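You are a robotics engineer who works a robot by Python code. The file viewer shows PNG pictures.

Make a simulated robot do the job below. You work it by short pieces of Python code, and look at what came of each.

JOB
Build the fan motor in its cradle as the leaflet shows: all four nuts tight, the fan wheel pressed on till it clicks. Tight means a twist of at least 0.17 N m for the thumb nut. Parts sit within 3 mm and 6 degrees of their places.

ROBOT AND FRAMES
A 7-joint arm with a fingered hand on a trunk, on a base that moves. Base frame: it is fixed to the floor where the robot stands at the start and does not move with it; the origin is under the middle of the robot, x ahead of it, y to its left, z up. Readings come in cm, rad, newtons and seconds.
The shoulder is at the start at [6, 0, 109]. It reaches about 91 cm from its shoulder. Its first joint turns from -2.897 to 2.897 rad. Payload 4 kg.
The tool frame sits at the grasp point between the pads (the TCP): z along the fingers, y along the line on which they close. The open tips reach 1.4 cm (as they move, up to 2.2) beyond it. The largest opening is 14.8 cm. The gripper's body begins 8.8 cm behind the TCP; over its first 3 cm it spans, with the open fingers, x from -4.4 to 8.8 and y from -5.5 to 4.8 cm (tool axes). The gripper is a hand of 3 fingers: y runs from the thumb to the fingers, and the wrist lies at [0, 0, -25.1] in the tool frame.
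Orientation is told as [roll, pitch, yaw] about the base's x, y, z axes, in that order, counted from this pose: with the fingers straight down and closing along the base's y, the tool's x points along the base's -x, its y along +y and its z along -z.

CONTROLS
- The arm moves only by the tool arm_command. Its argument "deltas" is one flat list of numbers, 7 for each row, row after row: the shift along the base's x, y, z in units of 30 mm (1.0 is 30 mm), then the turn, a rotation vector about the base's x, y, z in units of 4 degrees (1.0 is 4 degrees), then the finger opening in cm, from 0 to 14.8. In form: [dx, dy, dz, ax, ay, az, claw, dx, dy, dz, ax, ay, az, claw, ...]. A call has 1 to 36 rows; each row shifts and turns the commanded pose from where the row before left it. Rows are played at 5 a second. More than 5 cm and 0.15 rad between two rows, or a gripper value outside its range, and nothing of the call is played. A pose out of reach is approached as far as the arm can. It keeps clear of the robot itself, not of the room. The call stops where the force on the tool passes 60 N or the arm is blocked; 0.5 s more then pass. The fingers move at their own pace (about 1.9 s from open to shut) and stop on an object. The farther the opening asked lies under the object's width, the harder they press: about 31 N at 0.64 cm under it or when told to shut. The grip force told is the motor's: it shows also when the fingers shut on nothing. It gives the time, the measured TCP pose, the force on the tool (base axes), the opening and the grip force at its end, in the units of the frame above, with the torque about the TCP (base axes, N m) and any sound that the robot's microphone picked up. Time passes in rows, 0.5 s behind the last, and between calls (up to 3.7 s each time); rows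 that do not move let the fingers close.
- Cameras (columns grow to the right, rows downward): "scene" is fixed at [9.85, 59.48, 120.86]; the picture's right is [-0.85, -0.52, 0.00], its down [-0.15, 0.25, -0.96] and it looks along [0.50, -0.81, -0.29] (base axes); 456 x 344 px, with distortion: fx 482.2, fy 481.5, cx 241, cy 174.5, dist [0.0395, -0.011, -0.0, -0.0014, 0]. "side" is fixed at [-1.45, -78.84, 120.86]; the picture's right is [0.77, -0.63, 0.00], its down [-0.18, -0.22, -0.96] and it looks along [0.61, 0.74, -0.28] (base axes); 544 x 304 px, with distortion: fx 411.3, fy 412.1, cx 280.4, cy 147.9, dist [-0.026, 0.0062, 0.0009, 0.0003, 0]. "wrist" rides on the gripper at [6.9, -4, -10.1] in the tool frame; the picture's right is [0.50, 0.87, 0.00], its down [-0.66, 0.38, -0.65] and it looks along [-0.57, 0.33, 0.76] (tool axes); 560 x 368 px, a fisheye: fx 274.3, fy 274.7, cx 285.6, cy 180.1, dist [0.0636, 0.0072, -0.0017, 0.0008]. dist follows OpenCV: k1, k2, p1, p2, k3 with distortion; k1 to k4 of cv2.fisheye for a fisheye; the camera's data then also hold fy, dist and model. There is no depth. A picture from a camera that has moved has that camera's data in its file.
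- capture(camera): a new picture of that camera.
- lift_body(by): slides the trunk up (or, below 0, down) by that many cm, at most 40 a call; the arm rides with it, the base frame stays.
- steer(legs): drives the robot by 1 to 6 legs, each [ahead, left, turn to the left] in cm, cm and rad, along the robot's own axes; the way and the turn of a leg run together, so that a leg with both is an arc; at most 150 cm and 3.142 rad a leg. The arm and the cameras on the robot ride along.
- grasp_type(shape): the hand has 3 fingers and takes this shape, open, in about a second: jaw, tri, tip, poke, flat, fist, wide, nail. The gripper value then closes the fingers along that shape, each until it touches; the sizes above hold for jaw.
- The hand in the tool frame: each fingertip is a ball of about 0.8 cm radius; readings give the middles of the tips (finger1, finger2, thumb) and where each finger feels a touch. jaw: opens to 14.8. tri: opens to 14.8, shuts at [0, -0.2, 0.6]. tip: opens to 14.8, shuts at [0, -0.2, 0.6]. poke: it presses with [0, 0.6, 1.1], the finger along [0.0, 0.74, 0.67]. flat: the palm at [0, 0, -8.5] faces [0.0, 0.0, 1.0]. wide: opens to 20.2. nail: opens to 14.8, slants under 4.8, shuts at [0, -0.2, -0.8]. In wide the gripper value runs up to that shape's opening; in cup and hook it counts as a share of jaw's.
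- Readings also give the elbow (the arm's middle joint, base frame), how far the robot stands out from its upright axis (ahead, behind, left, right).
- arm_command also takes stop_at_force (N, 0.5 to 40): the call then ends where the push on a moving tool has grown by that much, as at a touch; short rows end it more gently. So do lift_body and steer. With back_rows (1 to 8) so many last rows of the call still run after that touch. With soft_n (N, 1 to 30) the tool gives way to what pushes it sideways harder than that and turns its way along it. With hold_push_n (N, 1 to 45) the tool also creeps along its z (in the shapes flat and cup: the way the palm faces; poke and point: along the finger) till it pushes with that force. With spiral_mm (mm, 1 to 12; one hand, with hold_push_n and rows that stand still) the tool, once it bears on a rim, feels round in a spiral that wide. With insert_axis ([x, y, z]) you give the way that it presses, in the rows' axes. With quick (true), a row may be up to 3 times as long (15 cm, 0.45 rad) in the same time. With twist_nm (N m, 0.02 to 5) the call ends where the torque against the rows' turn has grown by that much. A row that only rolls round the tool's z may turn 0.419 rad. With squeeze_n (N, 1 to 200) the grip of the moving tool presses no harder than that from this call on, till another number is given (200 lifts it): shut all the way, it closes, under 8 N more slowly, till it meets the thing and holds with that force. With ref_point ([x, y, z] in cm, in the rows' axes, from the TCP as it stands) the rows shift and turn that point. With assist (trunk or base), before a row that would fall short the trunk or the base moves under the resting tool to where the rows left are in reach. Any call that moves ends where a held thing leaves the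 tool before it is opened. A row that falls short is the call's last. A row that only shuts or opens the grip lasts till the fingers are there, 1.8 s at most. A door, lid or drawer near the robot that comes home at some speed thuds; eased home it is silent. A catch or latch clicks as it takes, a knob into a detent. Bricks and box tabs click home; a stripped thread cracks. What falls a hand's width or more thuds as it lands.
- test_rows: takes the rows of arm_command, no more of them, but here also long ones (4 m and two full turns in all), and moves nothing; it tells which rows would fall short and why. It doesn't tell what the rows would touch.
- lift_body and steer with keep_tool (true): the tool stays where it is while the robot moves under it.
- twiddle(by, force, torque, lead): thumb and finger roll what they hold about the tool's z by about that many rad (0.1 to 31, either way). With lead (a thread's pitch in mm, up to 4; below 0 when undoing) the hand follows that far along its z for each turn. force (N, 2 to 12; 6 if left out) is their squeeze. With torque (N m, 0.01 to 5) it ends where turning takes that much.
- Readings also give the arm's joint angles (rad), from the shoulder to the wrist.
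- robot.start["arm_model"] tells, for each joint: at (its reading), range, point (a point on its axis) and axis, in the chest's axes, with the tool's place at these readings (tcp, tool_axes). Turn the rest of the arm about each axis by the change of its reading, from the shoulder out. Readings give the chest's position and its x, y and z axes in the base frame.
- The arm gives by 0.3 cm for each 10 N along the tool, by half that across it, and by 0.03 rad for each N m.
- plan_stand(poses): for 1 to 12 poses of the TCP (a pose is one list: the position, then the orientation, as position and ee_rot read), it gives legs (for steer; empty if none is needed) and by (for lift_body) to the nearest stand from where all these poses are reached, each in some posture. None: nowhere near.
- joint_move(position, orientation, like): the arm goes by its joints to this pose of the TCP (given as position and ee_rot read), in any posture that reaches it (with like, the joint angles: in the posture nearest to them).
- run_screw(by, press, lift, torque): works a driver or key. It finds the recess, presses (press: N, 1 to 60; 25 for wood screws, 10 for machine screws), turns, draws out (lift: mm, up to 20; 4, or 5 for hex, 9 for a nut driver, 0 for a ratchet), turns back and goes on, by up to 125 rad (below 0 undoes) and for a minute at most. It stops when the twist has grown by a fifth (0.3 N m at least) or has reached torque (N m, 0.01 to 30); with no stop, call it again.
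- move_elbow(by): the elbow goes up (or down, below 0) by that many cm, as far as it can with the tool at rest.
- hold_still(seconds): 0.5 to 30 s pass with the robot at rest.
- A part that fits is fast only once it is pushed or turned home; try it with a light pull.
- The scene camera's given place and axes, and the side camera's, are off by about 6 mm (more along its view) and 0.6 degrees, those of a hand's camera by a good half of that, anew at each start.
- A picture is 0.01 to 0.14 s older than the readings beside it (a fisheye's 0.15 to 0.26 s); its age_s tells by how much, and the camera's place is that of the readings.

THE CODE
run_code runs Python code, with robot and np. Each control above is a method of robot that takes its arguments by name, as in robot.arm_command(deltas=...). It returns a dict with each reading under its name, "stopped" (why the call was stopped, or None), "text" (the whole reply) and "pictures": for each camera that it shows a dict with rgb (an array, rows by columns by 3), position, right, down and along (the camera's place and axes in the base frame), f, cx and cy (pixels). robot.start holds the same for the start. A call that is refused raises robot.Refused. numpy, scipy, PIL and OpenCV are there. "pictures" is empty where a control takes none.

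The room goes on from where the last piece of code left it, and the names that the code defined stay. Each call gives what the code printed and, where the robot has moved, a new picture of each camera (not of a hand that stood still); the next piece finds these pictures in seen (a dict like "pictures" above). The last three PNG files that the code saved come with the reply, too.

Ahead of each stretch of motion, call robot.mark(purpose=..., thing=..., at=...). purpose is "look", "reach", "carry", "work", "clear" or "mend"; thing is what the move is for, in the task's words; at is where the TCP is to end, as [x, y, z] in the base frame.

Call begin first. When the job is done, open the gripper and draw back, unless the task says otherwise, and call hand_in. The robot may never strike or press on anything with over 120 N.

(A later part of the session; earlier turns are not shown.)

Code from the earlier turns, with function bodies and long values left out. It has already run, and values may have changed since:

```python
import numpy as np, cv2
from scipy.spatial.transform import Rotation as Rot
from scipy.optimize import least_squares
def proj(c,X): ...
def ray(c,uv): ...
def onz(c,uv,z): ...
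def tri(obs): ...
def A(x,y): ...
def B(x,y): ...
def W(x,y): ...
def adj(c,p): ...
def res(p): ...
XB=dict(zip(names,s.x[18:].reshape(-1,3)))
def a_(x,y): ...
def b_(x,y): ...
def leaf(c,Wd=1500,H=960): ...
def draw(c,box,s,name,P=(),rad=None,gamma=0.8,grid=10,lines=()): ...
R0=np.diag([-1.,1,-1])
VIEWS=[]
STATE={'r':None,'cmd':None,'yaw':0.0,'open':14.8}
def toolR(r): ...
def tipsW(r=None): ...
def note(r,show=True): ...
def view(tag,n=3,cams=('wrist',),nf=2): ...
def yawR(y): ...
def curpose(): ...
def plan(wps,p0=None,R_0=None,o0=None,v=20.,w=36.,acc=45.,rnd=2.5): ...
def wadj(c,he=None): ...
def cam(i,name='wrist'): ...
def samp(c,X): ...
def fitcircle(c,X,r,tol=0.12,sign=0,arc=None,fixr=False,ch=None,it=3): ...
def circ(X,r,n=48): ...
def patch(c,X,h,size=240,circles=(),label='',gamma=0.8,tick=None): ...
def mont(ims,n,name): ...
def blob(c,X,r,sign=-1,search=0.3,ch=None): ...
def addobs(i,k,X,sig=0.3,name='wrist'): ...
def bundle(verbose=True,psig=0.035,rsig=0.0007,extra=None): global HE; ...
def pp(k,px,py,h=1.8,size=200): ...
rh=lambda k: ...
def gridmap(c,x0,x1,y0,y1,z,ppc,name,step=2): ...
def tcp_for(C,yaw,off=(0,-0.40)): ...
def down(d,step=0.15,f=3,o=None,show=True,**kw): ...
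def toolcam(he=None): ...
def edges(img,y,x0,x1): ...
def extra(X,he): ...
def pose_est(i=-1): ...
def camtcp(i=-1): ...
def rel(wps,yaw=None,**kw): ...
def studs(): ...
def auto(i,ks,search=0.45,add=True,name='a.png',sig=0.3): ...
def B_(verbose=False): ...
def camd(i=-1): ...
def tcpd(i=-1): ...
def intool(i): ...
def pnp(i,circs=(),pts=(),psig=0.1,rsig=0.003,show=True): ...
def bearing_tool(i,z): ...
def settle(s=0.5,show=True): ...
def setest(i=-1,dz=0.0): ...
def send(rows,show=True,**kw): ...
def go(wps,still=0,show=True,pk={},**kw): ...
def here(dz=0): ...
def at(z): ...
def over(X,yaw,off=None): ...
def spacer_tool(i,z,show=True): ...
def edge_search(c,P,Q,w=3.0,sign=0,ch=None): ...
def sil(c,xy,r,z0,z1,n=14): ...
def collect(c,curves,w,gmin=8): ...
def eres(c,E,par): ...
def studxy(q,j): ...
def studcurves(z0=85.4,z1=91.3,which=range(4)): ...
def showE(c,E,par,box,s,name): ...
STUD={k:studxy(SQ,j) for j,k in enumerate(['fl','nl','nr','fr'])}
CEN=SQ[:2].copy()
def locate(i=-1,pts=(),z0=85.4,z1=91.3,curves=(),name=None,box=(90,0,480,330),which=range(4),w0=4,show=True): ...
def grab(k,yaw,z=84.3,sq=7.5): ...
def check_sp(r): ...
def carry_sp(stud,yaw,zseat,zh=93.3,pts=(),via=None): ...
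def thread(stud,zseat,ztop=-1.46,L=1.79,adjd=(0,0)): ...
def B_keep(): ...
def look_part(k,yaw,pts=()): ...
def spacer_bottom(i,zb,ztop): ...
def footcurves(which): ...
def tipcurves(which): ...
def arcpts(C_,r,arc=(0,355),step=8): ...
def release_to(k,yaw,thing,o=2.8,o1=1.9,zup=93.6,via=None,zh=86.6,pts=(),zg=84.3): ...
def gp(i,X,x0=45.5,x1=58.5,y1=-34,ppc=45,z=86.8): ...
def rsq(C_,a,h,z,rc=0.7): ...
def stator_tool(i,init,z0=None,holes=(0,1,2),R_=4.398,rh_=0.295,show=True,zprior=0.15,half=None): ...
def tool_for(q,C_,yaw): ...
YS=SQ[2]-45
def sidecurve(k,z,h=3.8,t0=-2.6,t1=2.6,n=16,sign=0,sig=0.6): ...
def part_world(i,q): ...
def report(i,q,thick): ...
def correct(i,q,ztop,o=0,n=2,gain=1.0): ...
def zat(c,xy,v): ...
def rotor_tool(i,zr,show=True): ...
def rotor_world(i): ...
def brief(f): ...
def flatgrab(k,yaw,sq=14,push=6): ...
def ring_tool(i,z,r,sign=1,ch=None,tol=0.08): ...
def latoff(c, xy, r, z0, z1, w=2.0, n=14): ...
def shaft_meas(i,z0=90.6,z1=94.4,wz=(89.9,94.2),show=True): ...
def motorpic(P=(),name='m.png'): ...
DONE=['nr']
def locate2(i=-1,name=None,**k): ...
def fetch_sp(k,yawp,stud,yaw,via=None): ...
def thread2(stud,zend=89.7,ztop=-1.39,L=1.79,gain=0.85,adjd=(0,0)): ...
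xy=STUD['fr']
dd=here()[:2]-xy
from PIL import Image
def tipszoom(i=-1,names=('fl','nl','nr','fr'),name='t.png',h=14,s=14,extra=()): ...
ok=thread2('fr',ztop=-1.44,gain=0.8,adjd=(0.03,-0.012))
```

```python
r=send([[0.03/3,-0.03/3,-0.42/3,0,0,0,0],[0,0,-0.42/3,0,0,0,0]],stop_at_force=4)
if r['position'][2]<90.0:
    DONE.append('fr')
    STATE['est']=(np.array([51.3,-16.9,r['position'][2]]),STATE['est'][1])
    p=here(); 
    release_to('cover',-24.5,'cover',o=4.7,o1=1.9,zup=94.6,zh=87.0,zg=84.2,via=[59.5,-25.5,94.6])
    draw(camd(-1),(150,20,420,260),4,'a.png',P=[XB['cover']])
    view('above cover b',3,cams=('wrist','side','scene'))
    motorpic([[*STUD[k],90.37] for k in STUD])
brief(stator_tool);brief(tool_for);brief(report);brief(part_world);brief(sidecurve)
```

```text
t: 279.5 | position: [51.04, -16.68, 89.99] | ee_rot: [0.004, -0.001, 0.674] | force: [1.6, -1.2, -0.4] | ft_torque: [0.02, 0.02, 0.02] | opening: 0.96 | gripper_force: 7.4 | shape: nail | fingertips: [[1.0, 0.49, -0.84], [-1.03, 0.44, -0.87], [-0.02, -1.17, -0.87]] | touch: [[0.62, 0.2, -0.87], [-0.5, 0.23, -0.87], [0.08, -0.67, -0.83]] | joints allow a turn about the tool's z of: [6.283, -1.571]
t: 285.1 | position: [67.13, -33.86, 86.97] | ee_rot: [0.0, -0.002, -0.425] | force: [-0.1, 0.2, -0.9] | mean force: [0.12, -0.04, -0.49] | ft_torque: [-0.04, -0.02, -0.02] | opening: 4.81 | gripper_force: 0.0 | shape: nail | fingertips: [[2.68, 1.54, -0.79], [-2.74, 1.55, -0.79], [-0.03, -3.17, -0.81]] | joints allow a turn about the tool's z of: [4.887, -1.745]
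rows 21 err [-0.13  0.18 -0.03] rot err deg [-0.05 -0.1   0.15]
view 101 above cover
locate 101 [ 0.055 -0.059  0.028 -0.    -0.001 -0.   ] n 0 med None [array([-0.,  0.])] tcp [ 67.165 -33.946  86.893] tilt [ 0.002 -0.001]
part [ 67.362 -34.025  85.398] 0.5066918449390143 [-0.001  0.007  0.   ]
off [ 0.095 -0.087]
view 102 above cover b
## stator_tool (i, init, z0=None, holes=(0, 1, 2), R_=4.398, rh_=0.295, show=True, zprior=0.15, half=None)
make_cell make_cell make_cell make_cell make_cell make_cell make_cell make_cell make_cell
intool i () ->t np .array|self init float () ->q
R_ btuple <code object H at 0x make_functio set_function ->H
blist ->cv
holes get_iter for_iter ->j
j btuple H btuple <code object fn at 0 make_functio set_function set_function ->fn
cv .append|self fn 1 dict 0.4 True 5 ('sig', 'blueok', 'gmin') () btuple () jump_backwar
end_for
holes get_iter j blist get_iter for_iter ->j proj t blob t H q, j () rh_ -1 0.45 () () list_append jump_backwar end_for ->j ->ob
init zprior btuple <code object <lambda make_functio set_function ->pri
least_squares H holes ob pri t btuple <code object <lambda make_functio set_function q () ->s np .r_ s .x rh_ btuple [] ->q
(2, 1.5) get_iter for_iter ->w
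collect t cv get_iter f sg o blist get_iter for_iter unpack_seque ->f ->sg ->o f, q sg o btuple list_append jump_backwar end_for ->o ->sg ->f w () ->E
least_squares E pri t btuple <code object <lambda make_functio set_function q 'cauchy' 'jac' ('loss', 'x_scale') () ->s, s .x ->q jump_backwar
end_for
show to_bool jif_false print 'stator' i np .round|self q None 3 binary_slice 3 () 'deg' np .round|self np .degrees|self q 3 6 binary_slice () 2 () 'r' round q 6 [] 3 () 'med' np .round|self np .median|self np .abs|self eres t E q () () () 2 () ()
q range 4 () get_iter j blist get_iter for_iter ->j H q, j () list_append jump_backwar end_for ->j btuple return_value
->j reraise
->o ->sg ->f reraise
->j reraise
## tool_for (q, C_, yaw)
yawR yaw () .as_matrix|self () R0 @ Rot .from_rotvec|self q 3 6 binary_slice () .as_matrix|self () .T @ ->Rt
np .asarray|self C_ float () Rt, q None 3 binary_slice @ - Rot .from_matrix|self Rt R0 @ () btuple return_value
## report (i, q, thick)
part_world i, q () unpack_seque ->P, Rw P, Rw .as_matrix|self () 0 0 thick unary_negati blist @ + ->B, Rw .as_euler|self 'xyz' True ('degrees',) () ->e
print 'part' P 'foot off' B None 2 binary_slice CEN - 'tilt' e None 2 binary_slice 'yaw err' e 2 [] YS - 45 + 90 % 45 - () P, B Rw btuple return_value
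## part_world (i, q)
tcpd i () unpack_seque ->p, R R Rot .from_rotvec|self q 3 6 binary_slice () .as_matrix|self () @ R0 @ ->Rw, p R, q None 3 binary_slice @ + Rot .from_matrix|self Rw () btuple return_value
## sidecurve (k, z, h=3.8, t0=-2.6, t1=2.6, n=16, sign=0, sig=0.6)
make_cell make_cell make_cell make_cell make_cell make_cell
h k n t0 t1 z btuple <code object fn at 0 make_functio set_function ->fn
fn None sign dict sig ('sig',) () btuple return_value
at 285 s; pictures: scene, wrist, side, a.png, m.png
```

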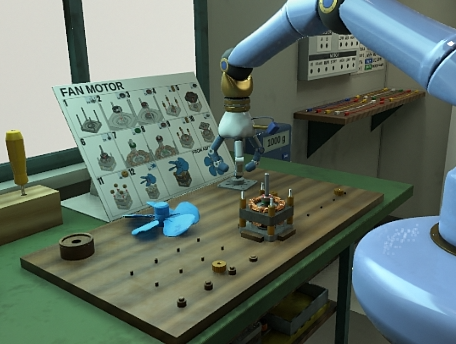

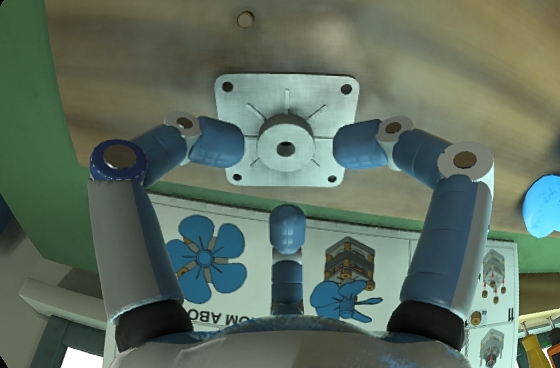

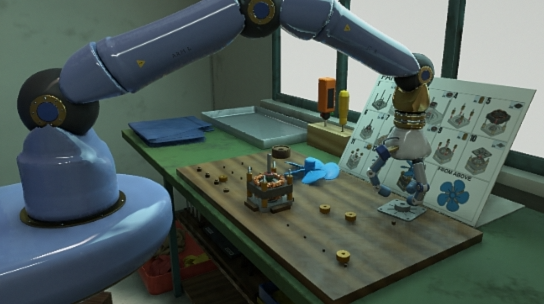

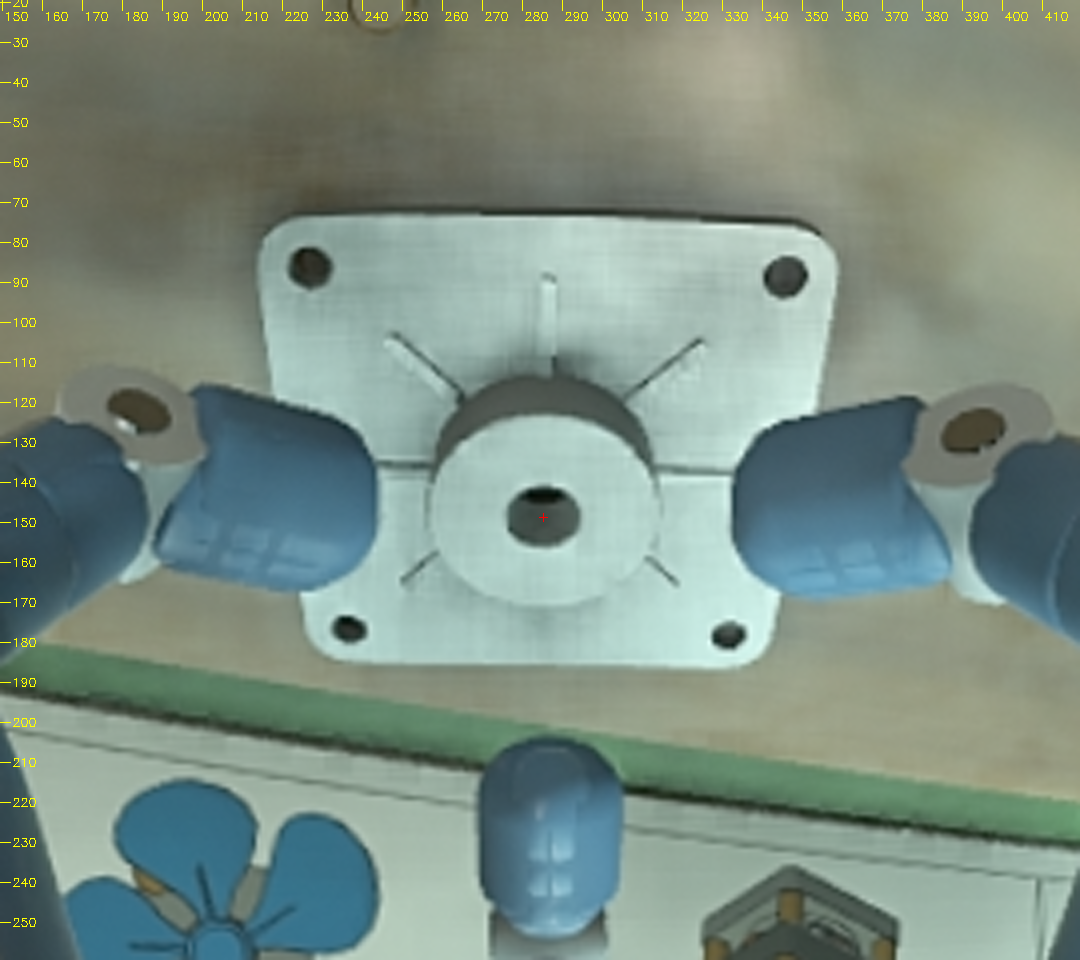

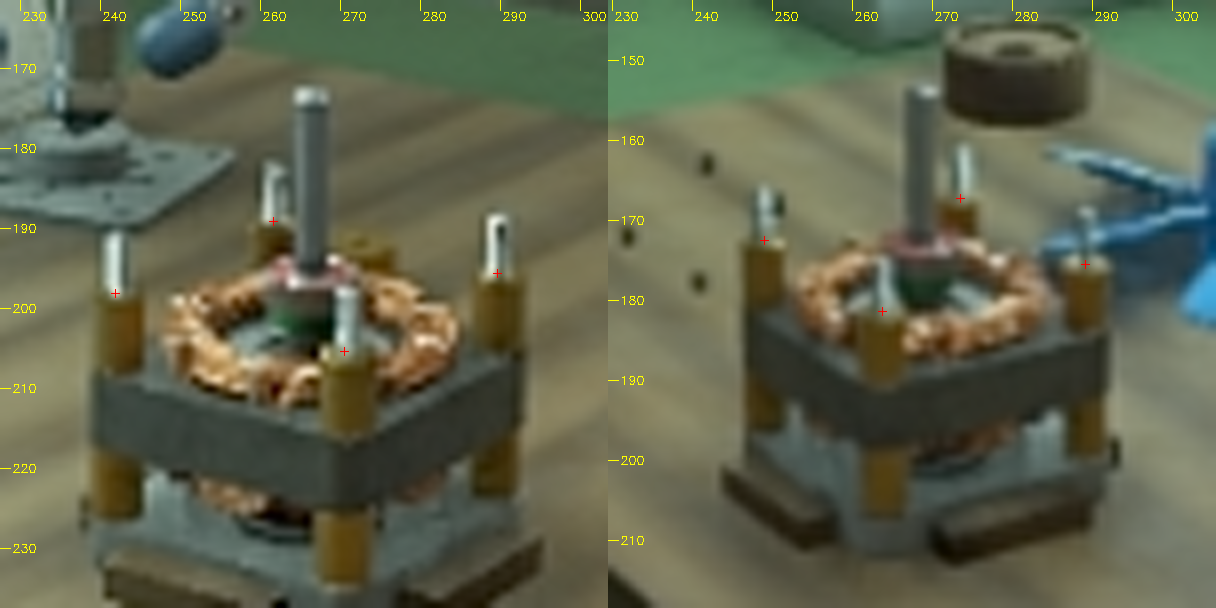

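```python
i=101
c=camd(i)
px=[(227,86.3),(345.7,88.6),(331.7,178.2),(236.8,176.6)]
for z in(84.0,84.1,84.2):
    Hs=[]
    for u in px:
        X=onz(c,u,z); X,rr,e=fitcircle(c,X,0.29,0.09,1); Hs.append(X)
    Hs=np.array(Hs); cc=Hs.mean(0); d=Hs[:,:2]-cc[:2]
    print(z,cc,np.linalg.norm(d,axis=1).round(3),((np.degrees(np.arctan2(d[:,1],d[:,0]))-45+45)%90-45).round(2),round(rr,3))
for z in (85.3,85.4,85.5):
    print(z,fitcircle(c,[67.36,-34.03,z],1.62,0.12,-1,arc=(140,230)),fitcircle(c,[67.36,-34.03,z],0.5,0.1,1))
draw(c,(235,80,335,140),10,'a.png',gamma=1.4)
cs=cam(102,'side');u=proj(cs,np.array([XB['cover']]))[0]
draw(cs,(int(u[0])-30,int(u[1])-20,int(u[0])+30,int(u[1])+25),14,'b.png')
```

```text
84.0 [ 67.485 -34.021  84.   ] [4.43  4.447 4.429 4.447] [4.8  4.67 4.8  4.69] 0.293
84.1 [ 67.422 -34.027  84.1  ] [4.398 4.416 4.398 4.418] [4.78 4.67 4.81 4.67] 0.292
84.2 [ 67.36  -34.032  84.2  ] [4.368 4.383 4.364 4.382] [4.81 4.68 4.8  4.73] 0.287
85.3 (array([ 67.407, -34.024,  85.3  ]), np.float64(1.573548665122748), 0.009969783727046932) (array([ 67.432, -34.019,  85.3  ]), np.float64(0.511183532175328), 0.006551146011948505)
85.4 (array([ 67.329, -34.032,  85.4  ]), np.float64(1.5534185390895845), 0.00865457750426768) (array([ 67.364, -34.025,  85.4  ]), np.float64(0.5083327124434379), 0.0061074520902633656)
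85.5 (array([ 67.267, -34.036,  85.5  ]), np.float64(1.5460792272509682), 0.008919532863498891) (array([ 67.294, -34.031,  85.5  ]), np.float64(0.5034189620412483), 0.0075323457437702634)
at 285 s; pictures: a.png, b.png
```

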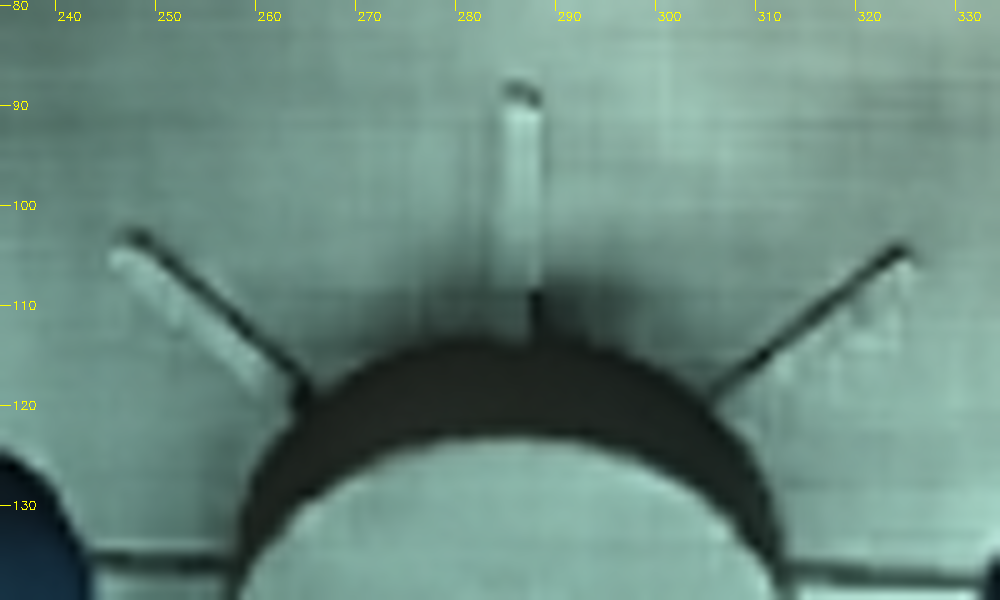

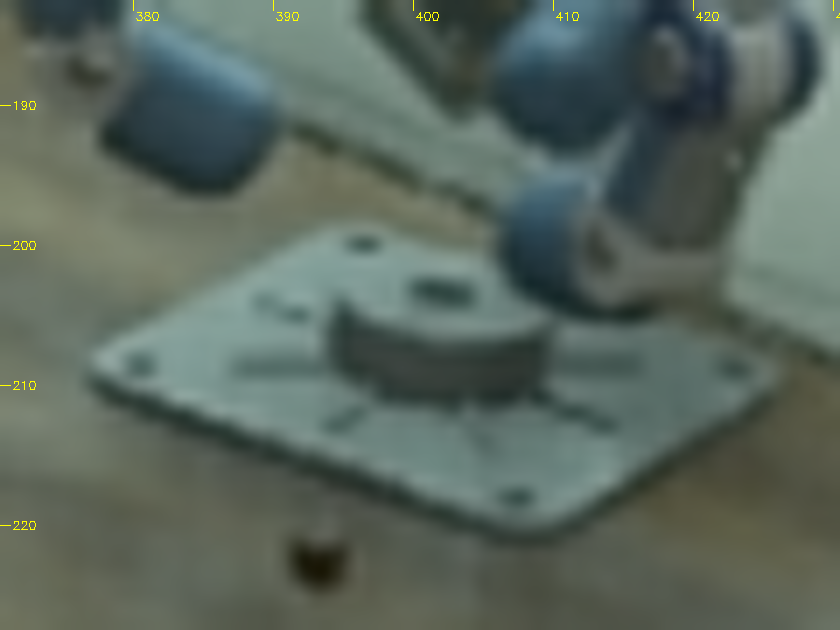

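```python
XB['cover']=np.array([67.39,-34.028,85.36])
setest(101); xy=over(XB['cover'],-24.5,(-0.1,0.0)); p=here(); o=STATE['open']
d=xy-p[:2]; print(d); a=p[2]-84.85; n=int(np.ceil(a/0.5))
rows=[[d[0]/6,d[1]/6,-a/n/3,0,0,0,o]]*2+[[0,0,-a/n/3,0,0,0,o]]*(n-2)+[[0,0,-0.15/3,0,0,0,o]]*7
r=send(rows,stop_at_force=3)
view('cover down',3)
c=camd(-1)
X=fitcircle(c,XB['cover'],0.51,0.15,1)[0]; p,R=tcpd(); print('in tool',R.T@(X-p))
draw(c,(170,60,400,250),4,'a.png')
```

```text
[ 0.134 -0.04 ]
t: 288.1 | position: [67.31, -33.91, 84.18] | ee_rot: [0.002, -0.002, -0.425] | force: [-0.1, 0.1, 3.1] | ft_torque: [0.05, 0.02, 0.01] | opening: 4.79 | gripper_force: 0.0 | shape: nail | fingertips: [[2.68, 1.54, -0.79], [-2.74, 1.55, -0.79], [-0.03, -3.17, -0.81]] | touch: [[2.4, 1.24, 0.04], [-2.24, 1.36, -0.05], -] | joints allow a turn about the tool's z of: [4.887, -1.745] | stopped in row 12: the force on the tool changed by as much as was asked; the commanded pose now lies on the row's line, as far along as the tool got
view 103 cover down
in tool [-0.057  0.056 -1.187]
at 288 s; pictures: scene, wrist, side, a.png
```

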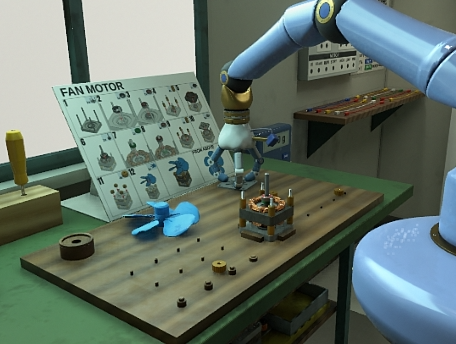

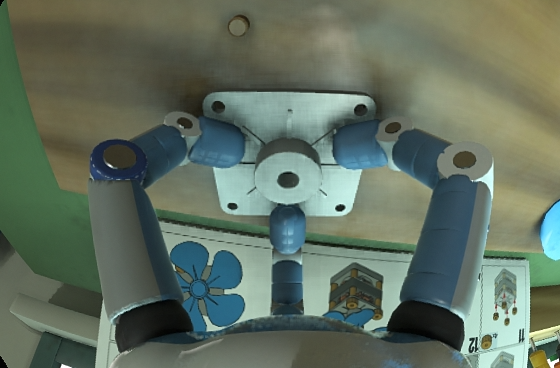

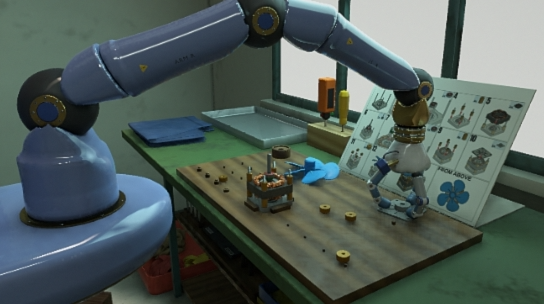

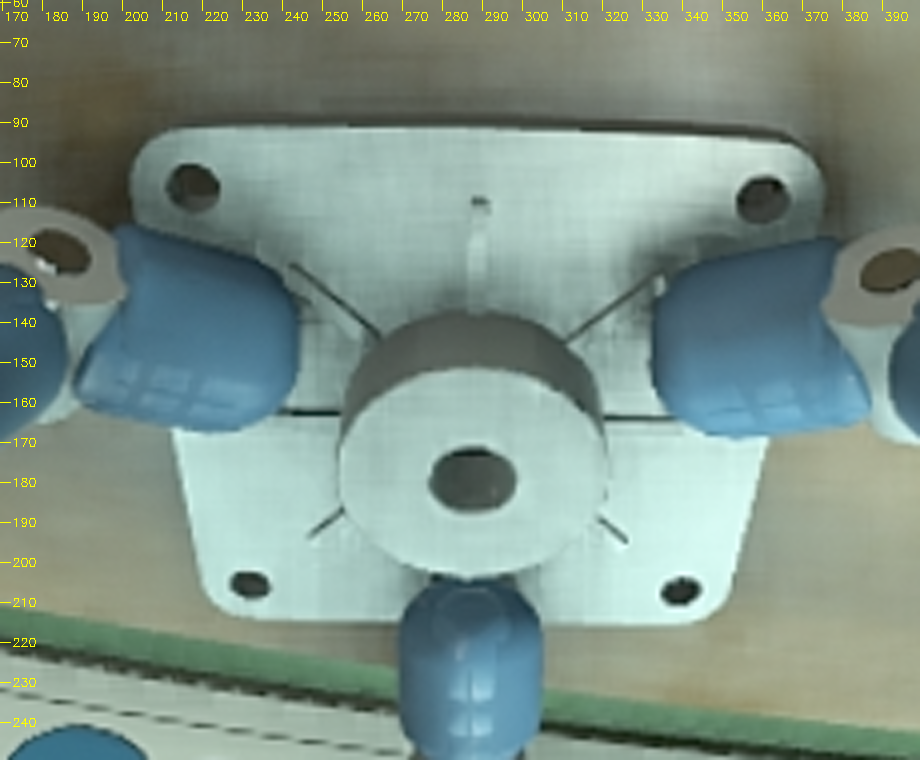

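```python
r=send([[0]*7]*5,squeeze_n=14,hold_push_n=3)
view('cover shut',4)
def cover_tool(i,q0,holes=(0,1,2,3),show=True,hb=1.22):
    t=intool(i)
    def PT(q,P): return q[:3]+Rot.from_rotvec(q[3:6]).apply(P)
    def hole(j,r_=0.291,n=20):
        a=np.radians(45+90*j); C_=np.array([4.403*np.cos(a),4.403*np.sin(a),0]); th=np.linspace(0,2*np.pi,n,endpoint=False)
        N=np.c_[np.cos(th),np.sin(th),0*th]; return C_+r_*N,N
    th=np.linspace(0,2*np.pi,28,endpoint=False); N0=np.c_[np.cos(th),np.sin(th),0*th]
    feats=[hole(j) for j in holes]+[(np.array([0,0,-hb])+0.51*N0,N0)]
    q=np.array(q0,float)
    for w in(4,2.5,1.5,1.5):
        E=[]
        for P,N in feats:
            A=PT(q,P);B=PT(q,P+N*0.02)
            uv,n,g,ok,blue=edge_search(t,A,B,w,1,None)
            u=proj(t,A); T=np.cross(N,[0,0,1.]); tt=proj(t,PT(q,P+T*0.02))-u; tt/=np.linalg.norm(tt,axis=1)[:,None]
            E.append((P,uv,np.c_[-tt[:,1],tt[:,0]],ok&(g>8)))
        f=lambda q:np.concatenate([((proj(t,PT(q,P))-uv)*nn).sum(1)[m]/0.3 for P,uv,nn,m in E]+[(q[:3]-q0[:3])/0.5,(q[3:]-q0[3:])/0.1])
        s=least_squares(f,q,loss='cauchy',x_scale='jac'); q=s.x
    if show: print('cover',i,q[:3].round(3),'deg',np.degrees(q[3:]).round(2),'n',[int(e[3].sum()) for e in E],'med',np.median(np.abs(s.fun)).round(2))
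    return q,np.concatenate([PT(q,P) for P,N in feats])
p,R=tcpd(103)
Rq=R.T@yawR(4.74).as_matrix()@R0
q0=np.r_[R.T@(np.array([67.39,-34.028,84.13])-p),Rot.from_matrix(Rq).as_rotvec()]
print(q0)
q103,_=cover_tool(103,q0)
qc,P=cover_tool(104,q103+[0,0,-0.1,0,0,0])
draw(intool(104),(170,60,400,250),4,'a.png',P=P)
```

```text
t: 290.4 | position: [67.29, -33.91, 84.04] | ee_rot: [0.0, -0.002, -0.425] | force: [-0.7, 0.2, 2.1] | mean force: [-0.11, 0.37, 1.99] | ft_torque: [-0.03, 0.01, -0.02] | opening: 2.89 | gripper_force: 14.1 | shape: nail | fingertips: [[1.73, 0.99, -0.87], [-1.88, 1.09, -1.01], [-0.03, -2.13, -0.93]] | touch: [[1.35, 0.78, -0.87], [-1.44, 0.76, -0.86], [-0.02, -1.81, -0.71]] | joints allow a turn about the tool's z of: [4.887, -1.745]
view 104 cover shut
[-0.176 -0.009  0.043  0.001  0.    -0.508]
cover 103 [-0.049  0.044  0.015] deg [  0.18   0.02 -28.89] n [20, 20, 20, 20, 28] med 0.43
cover 104 [-0.066 -0.001 -0.143] deg [  0.02   0.08 -28.47] n [20, 20, 20, 20, 28] med 0.45
at 290 s; pictures: scene, wrist, side, a.png
```

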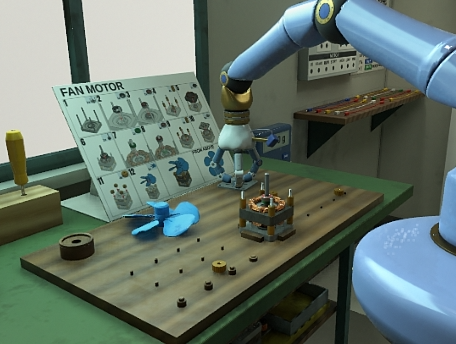

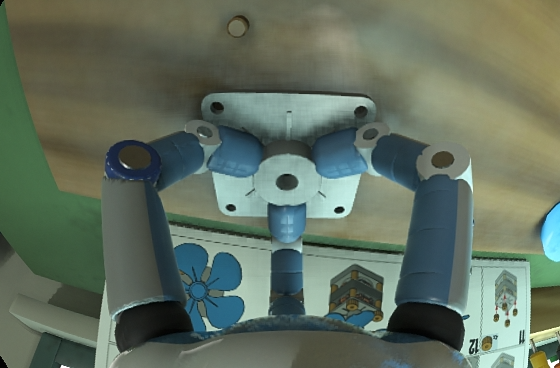

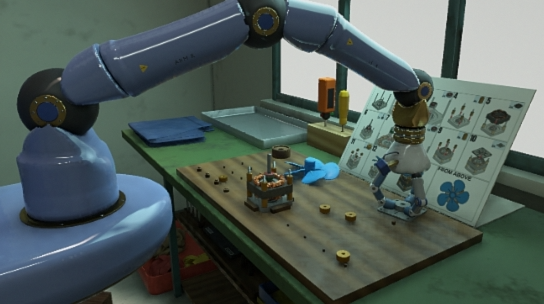

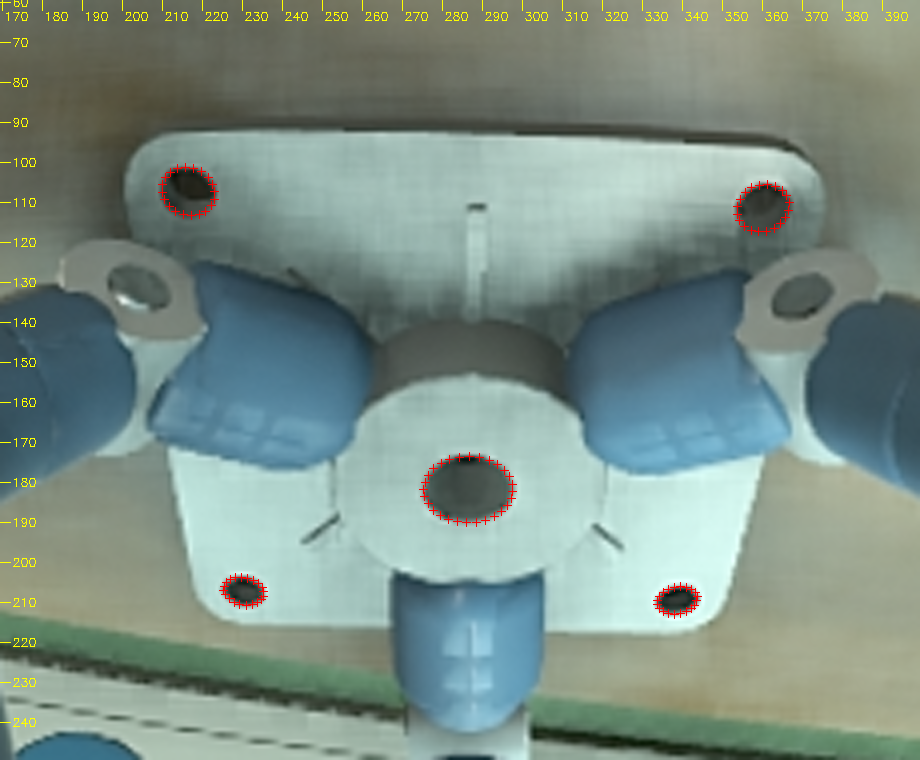

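```python
robot.mark(purpose='carry',thing='cover',at=[*CEN,90.6])
STATE['est']=(np.array([67.3,-33.95,83.95]),STATE['est'][1])
pt,Rt=tool_for(qc,[*CEN,96.2],YS); print(pt,Rt.as_euler('xyz',degrees=True))
p=here()
r=go([dict(p=at(86.2),v=4.5,rnd=1),dict(p=[*(p[:2]+(pt[:2]-p[:2])*0.1),92],v=16,rnd=2.5),dict(p=[*(p[:2]+(pt[:2]-p[:2])*0.55),98],v=20,rnd=4),dict(p=[*pt[:2],97.8],R=Rt,v=16,rnd=1.0),dict(p=pt,v=6)],still=3)
view('cover over shaft',4,cams=('wrist','side','scene'))
qc,P=cover_tool(-1,qc)
locate(-1,which=[],curves=studcurves(90.6,91.55,[1,2]),name='b.png',box=(170,0,400,230))
report(-1,qc,0.33)
draw(camd(-1),(200,20,370,130),6,'a.png',P=[[*STUD[k],91.79] for k in('nl','nr')])
```

```text
[ 48.473 -13.419  96.057] [  0.04   -0.075 -34.688]
t: 294.3 | position: [48.57, -13.5, 96.06] | ee_rot: [0.002, -0.004, -0.597] | force: [0.0, 0.4, -0.8] | mean force: [0.01, 0.58, -0.7] | ft_torque: [0.03, 0.04, -0.02] | opening: 2.82 | gripper_force: 14.0 | shape: nail | fingertips: [[1.73, 0.99, -0.87], [-1.81, 0.86, -0.87], [-0.03, -2.13, -0.93]] | touch: [[1.41, 0.78, -0.79], [-1.47, 0.6, -0.91], [-0.14, -1.7, -0.79]] | joints allow a turn about the tool's z of: [5.061, -2.967]
rows 19 err [ 0.1  -0.08  0.  ] rot err deg [-0.03 -0.17  0.48]
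view 105 cover over shaft
cover -1 [-0.069 -0.021 -0.159] deg [ -0.3    0.17 -27.99] n [9, 20, 20, 13, 28] med 0.5
locate 105 [-0.037 -0.012  0.    -0.     0.     0.   ] n 56 med 0.41 [] tcp [ 48.529 -13.391  96.001] tilt [0.003 0.001]
part [ 48.573 -13.447  96.16 ] foot off [0.047 0.013] tilt [ 0.423 -0.057] yaw err -0.03212802312467744
at 294 s; pictures: scene, wrist, side, b.png, a.png
```

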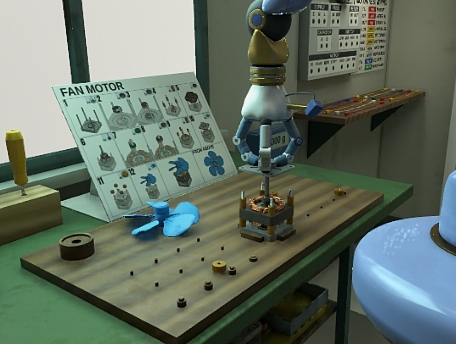

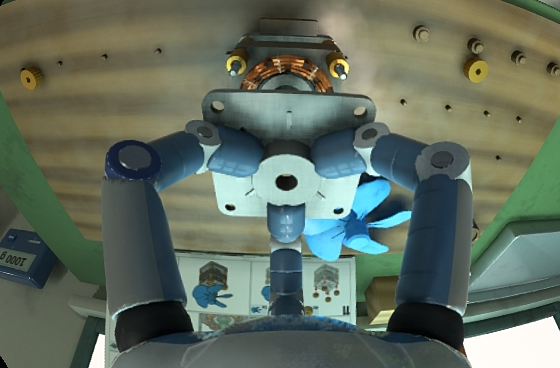

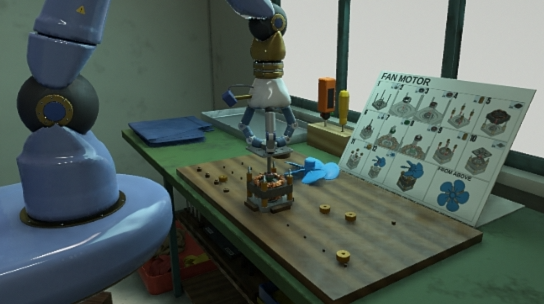

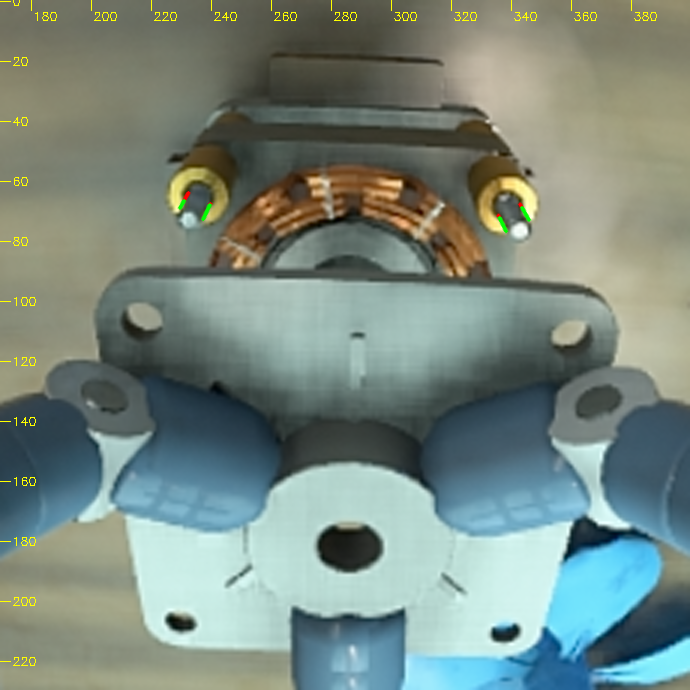

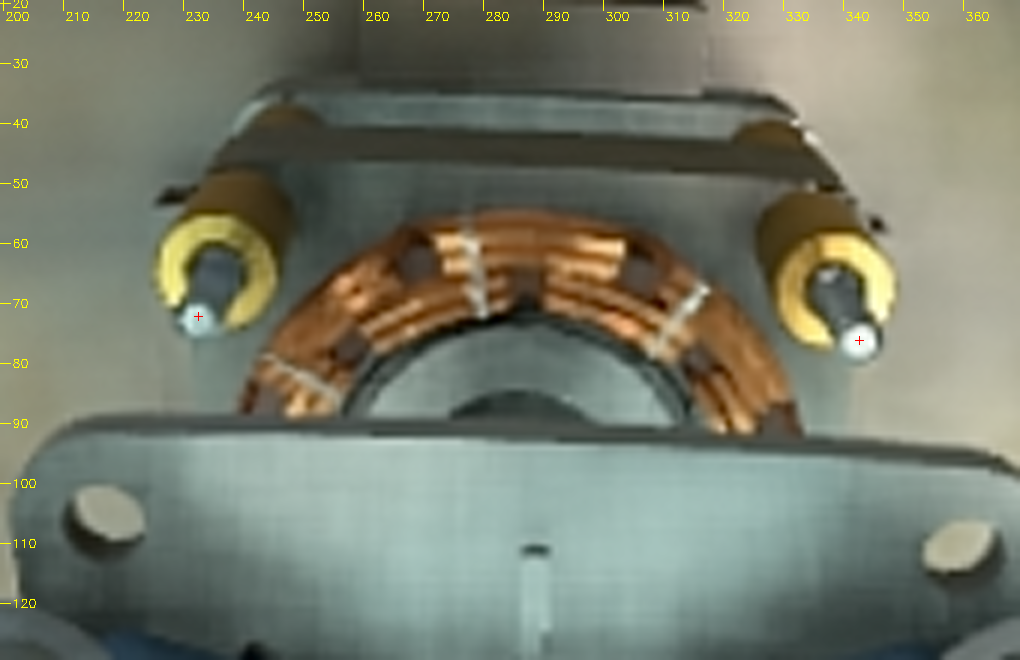

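```python
rows=[[-0.02/3,0,-0.48/3,-0.2/4,0,0,0]]+[[0,0,-0.48/3,0,0,0,0]]*2+[[0,0,-0.25/3,0,0,0,0]]*3+[[0]*7]
r=send(rows,stop_at_force=2.5)
view('cover on shaft',4,cams=('wrist','side','scene'))
qc,P=cover_tool(-1,qc)
locate(-1,which=[],curves=studcurves(90.6,91.5,[1,2]))
report(-1,qc,0.33)
draw(camd(-1),(190,30,380,220),5,'a.png',P=[[*STUD[k],91.79] for k in('nl','nr')])
```

```text
t: 295.9 | position: [48.49, -13.42, 93.89] | ee_rot: [0.002, -0.002, -0.597] | force: [0.0, -0.5, -1.3] | ft_torque: [0.03, 0.01, 0.01] | opening: 2.83 | gripper_force: 14.2 | shape: nail | fingertips: [[1.73, 0.99, -0.87], [-1.81, 0.86, -0.87], [-0.03, -2.13, -0.93]] | touch: [[1.41, 0.79, -0.89], [-1.45, 0.6, -0.81], [-0.03, -1.72, -0.83]] | joints allow a turn about the tool's z of: [5.061, -2.967]
view 106 cover on shaft
cover -1 [-0.074 -0.022 -0.141] deg [ -0.38  -0.05 -28.21] n [13, 20, 20, 15, 28] med 0.47
locate 106 [-0.135  0.136  0.     0.     0.001  0.   ] n 56 med 0.31 [] tcp [ 48.443 -13.351  93.756] tilt [0.002 0.003]
part [ 48.491 -13.412  93.896] foot off [-0.034  0.048] tilt [ 0.523 -0.246] yaw err 0.01501394604619577
at 296 s; pictures: scene, wrist, side, a.png
```

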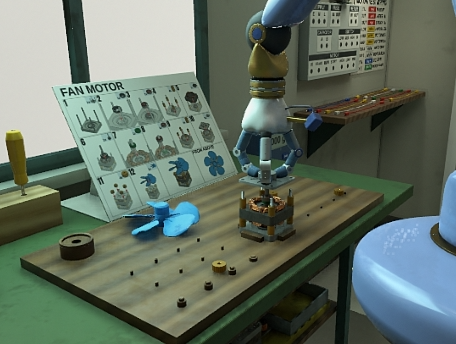

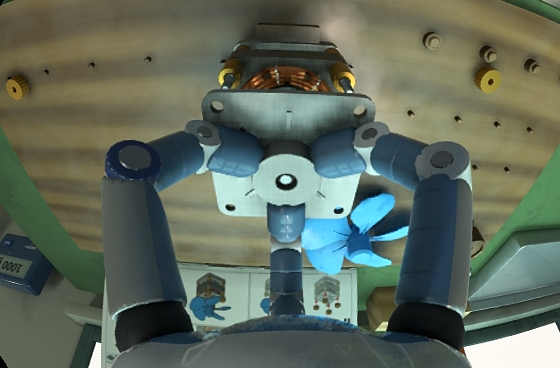

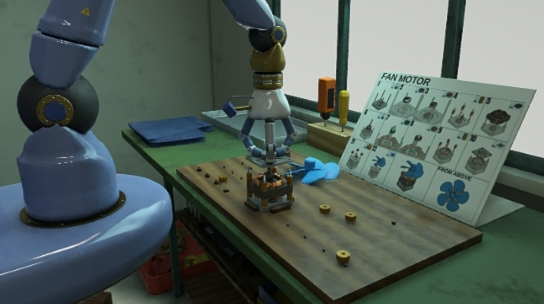

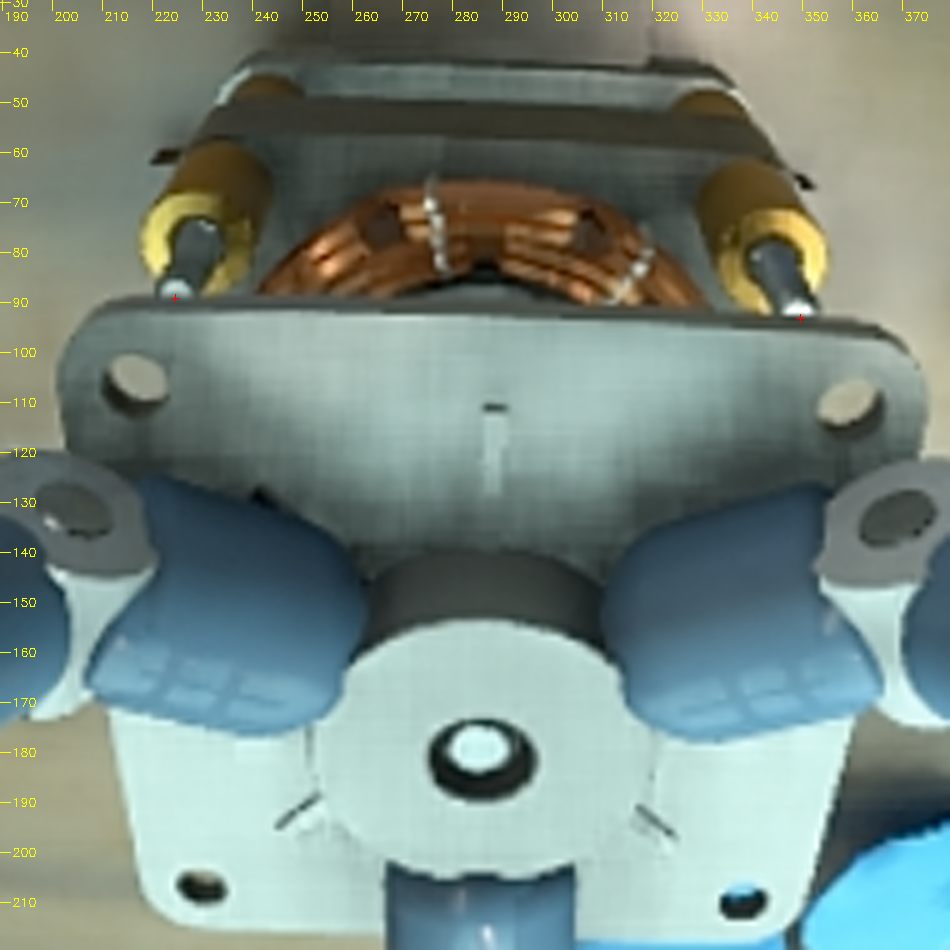

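```python
rows=[[0.02/3,-0.035/3,-0.48/3,0,0,0,0]]+[[0,0,-0.48/3,0,0,0,0]]*2+[[0,0,-0.16/3,0,0,0,0]]*4+[[0,0,-0.3/3,0,0,0,0]]*3+[[0,0,-0.12/3,0,0,0,0]]*5
r=send(rows,stop_at_force=4)
view('cover lowered',4,cams=('wrist','side','scene'))
qc2,P=cover_tool(-1,qc)
draw(camd(-1),(190,60,380,240),5,'a.png')
motorpic([[*STUD[k],90.37] for k in STUD])
```

```text
t: 299.1 | position: [48.55, -13.32, 90.73] | ee_rot: [0.002, -0.004, -0.597] | force: [-0.3, -0.9, 1.5] | ft_torque: [-0.01, 0.01, -0.02] | opening: 2.76 | gripper_force: 14.1 | shape: nail | fingertips: [[1.8, 0.9, -0.97], [-1.81, 0.86, -0.87], [-0.03, -2.13, -0.93]] | touch: [[1.33, 0.9, -0.17], [-1.43, 0.51, -0.18], [-0.09, -1.7, -0.17]] | joints allow a turn about the tool's z of: [5.061, -2.967] | stopped in row 13: the force on the tool changed by as much as was asked; the commanded pose now lies on the row's line, as far along as the tool got
view 107 cover lowered
cover -1 [-0.068 -0.044 -0.126] deg [  0.33   0.16 -28.53] n [17, 18, 18, 14, 22] med 0.8
at 299 s; pictures: scene, wrist, side, a.png, m.png
```

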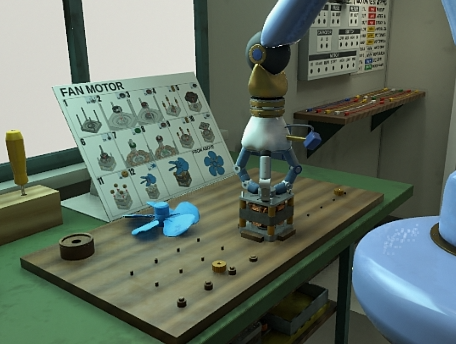

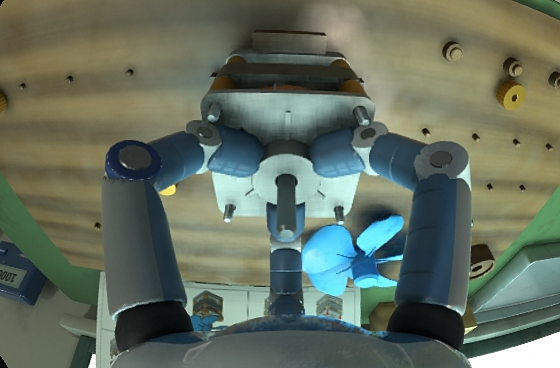

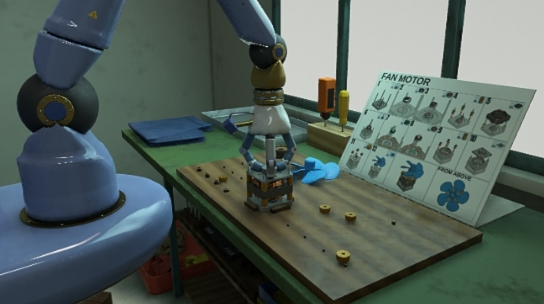

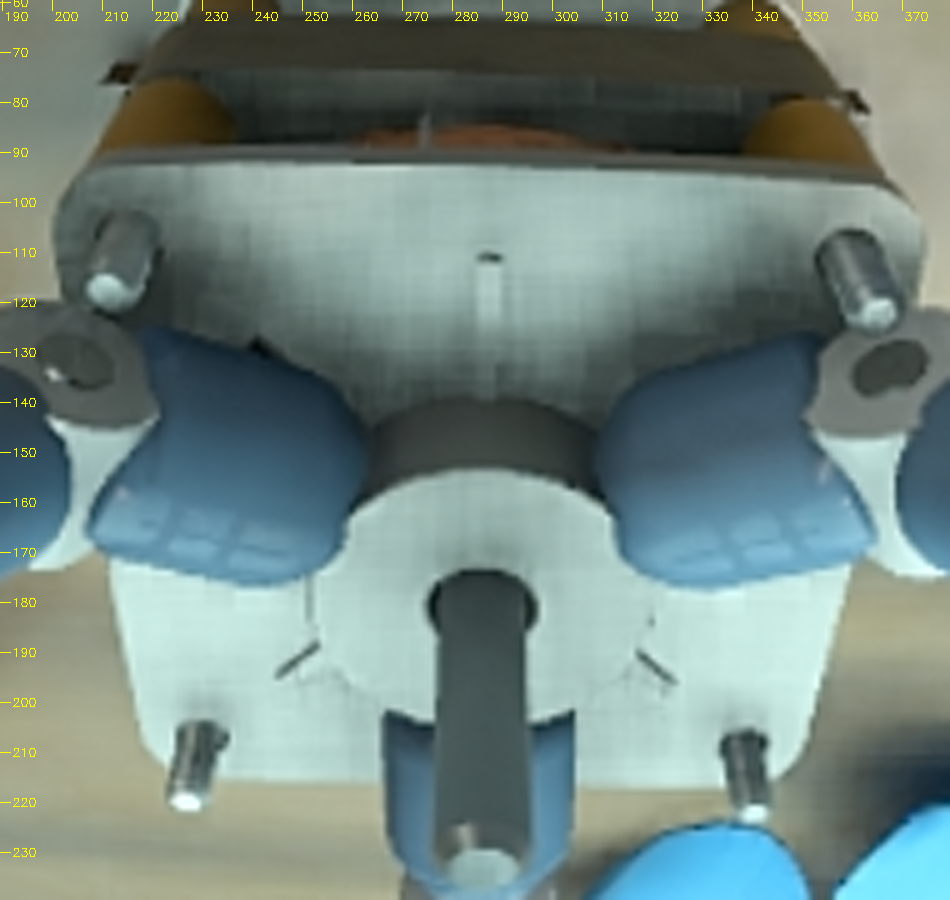

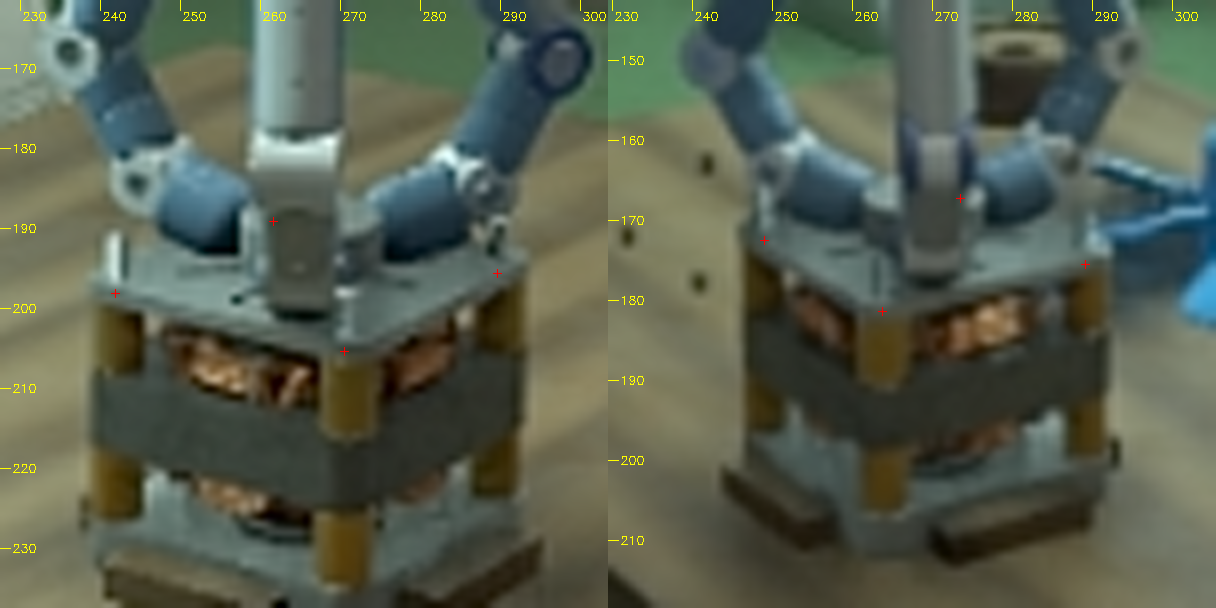

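```python
def tip_pnp(i,px,show=True):
    # tool-frame pose of the stud tips square from picture points {name:(u,v)}
    t=intool(i); p,R=tcpd(i)
    def f(x):
        Rr=Rot.from_rotvec(x[3:]).as_matrix()@R
        return np.concatenate([(proj(t,np.array([Rr.T@(np.array([*STUD[k],91.79])-p-x[:3])]))[0]-np.array(u))/0.3 for k,u in px.items()]+[x[:3]/0.3,x[3:]/0.004])
    s=least_squares(f,np.zeros(6),x_scale='jac')
    if show: print('tcp',(p+s.x[:3]).round(3),'rot',np.degrees(s.x[3:]).round(2),'res',s.fun[:2*len(px)].round(1))
    return p+s.x[:3],Rot.from_rotvec(s.x[3:]).as_matrix()@R
c=camd(107)
px={}
for k,u in dict(nr=(211,117.5),nl=(365.3,121.8),fr=(227,219.5),fl=(340.5,222)).items():
    X=blob(c,onz(c,u,91.79),0.13,1,0.15); px[k]=proj(c,np.array([X]))[0]
print(px)
p,R=tip_pnp(107,px)
print('plate top',p+R@qc2[:3], p+R@qc[:3])
for nm in('scene','side'):
    c=cam(107,nm);u=proj(c,np.array([[*CEN,90.5]]))[0]
    a=np.radians(YS+45+90*np.arange(4)); C_=np.c_[CEN[0]+5.0*np.cos(a),CEN[1]+5.0*np.sin(a)]
    draw(c,(int(u[0])-32,int(u[1])-10,int(u[0])+32,int(u[1])+22),16,nm+'.png',P=[[*x,z] for x in C_ for z in(88.58,90.37,90.7)],gamma=0.6)
```

```text
{'nr': array([210.902, 117.091]), 'nl': array([364.799, 121.642]), 'fr': array([226.879, 219.975]), 'fl': array([340.425, 222.324])}
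tcp [ 48.527 -13.383  90.663] rot [ 0.1   0.26 -0.1 ] res [-0.5  0.2  0.5  0.4  0.1 -0.6 -0.2 -0.3]
plate top [ 48.558 -13.458  90.789] [ 48.575 -13.444  90.803]
at 299 s; pictures: scene.png, side.png
```

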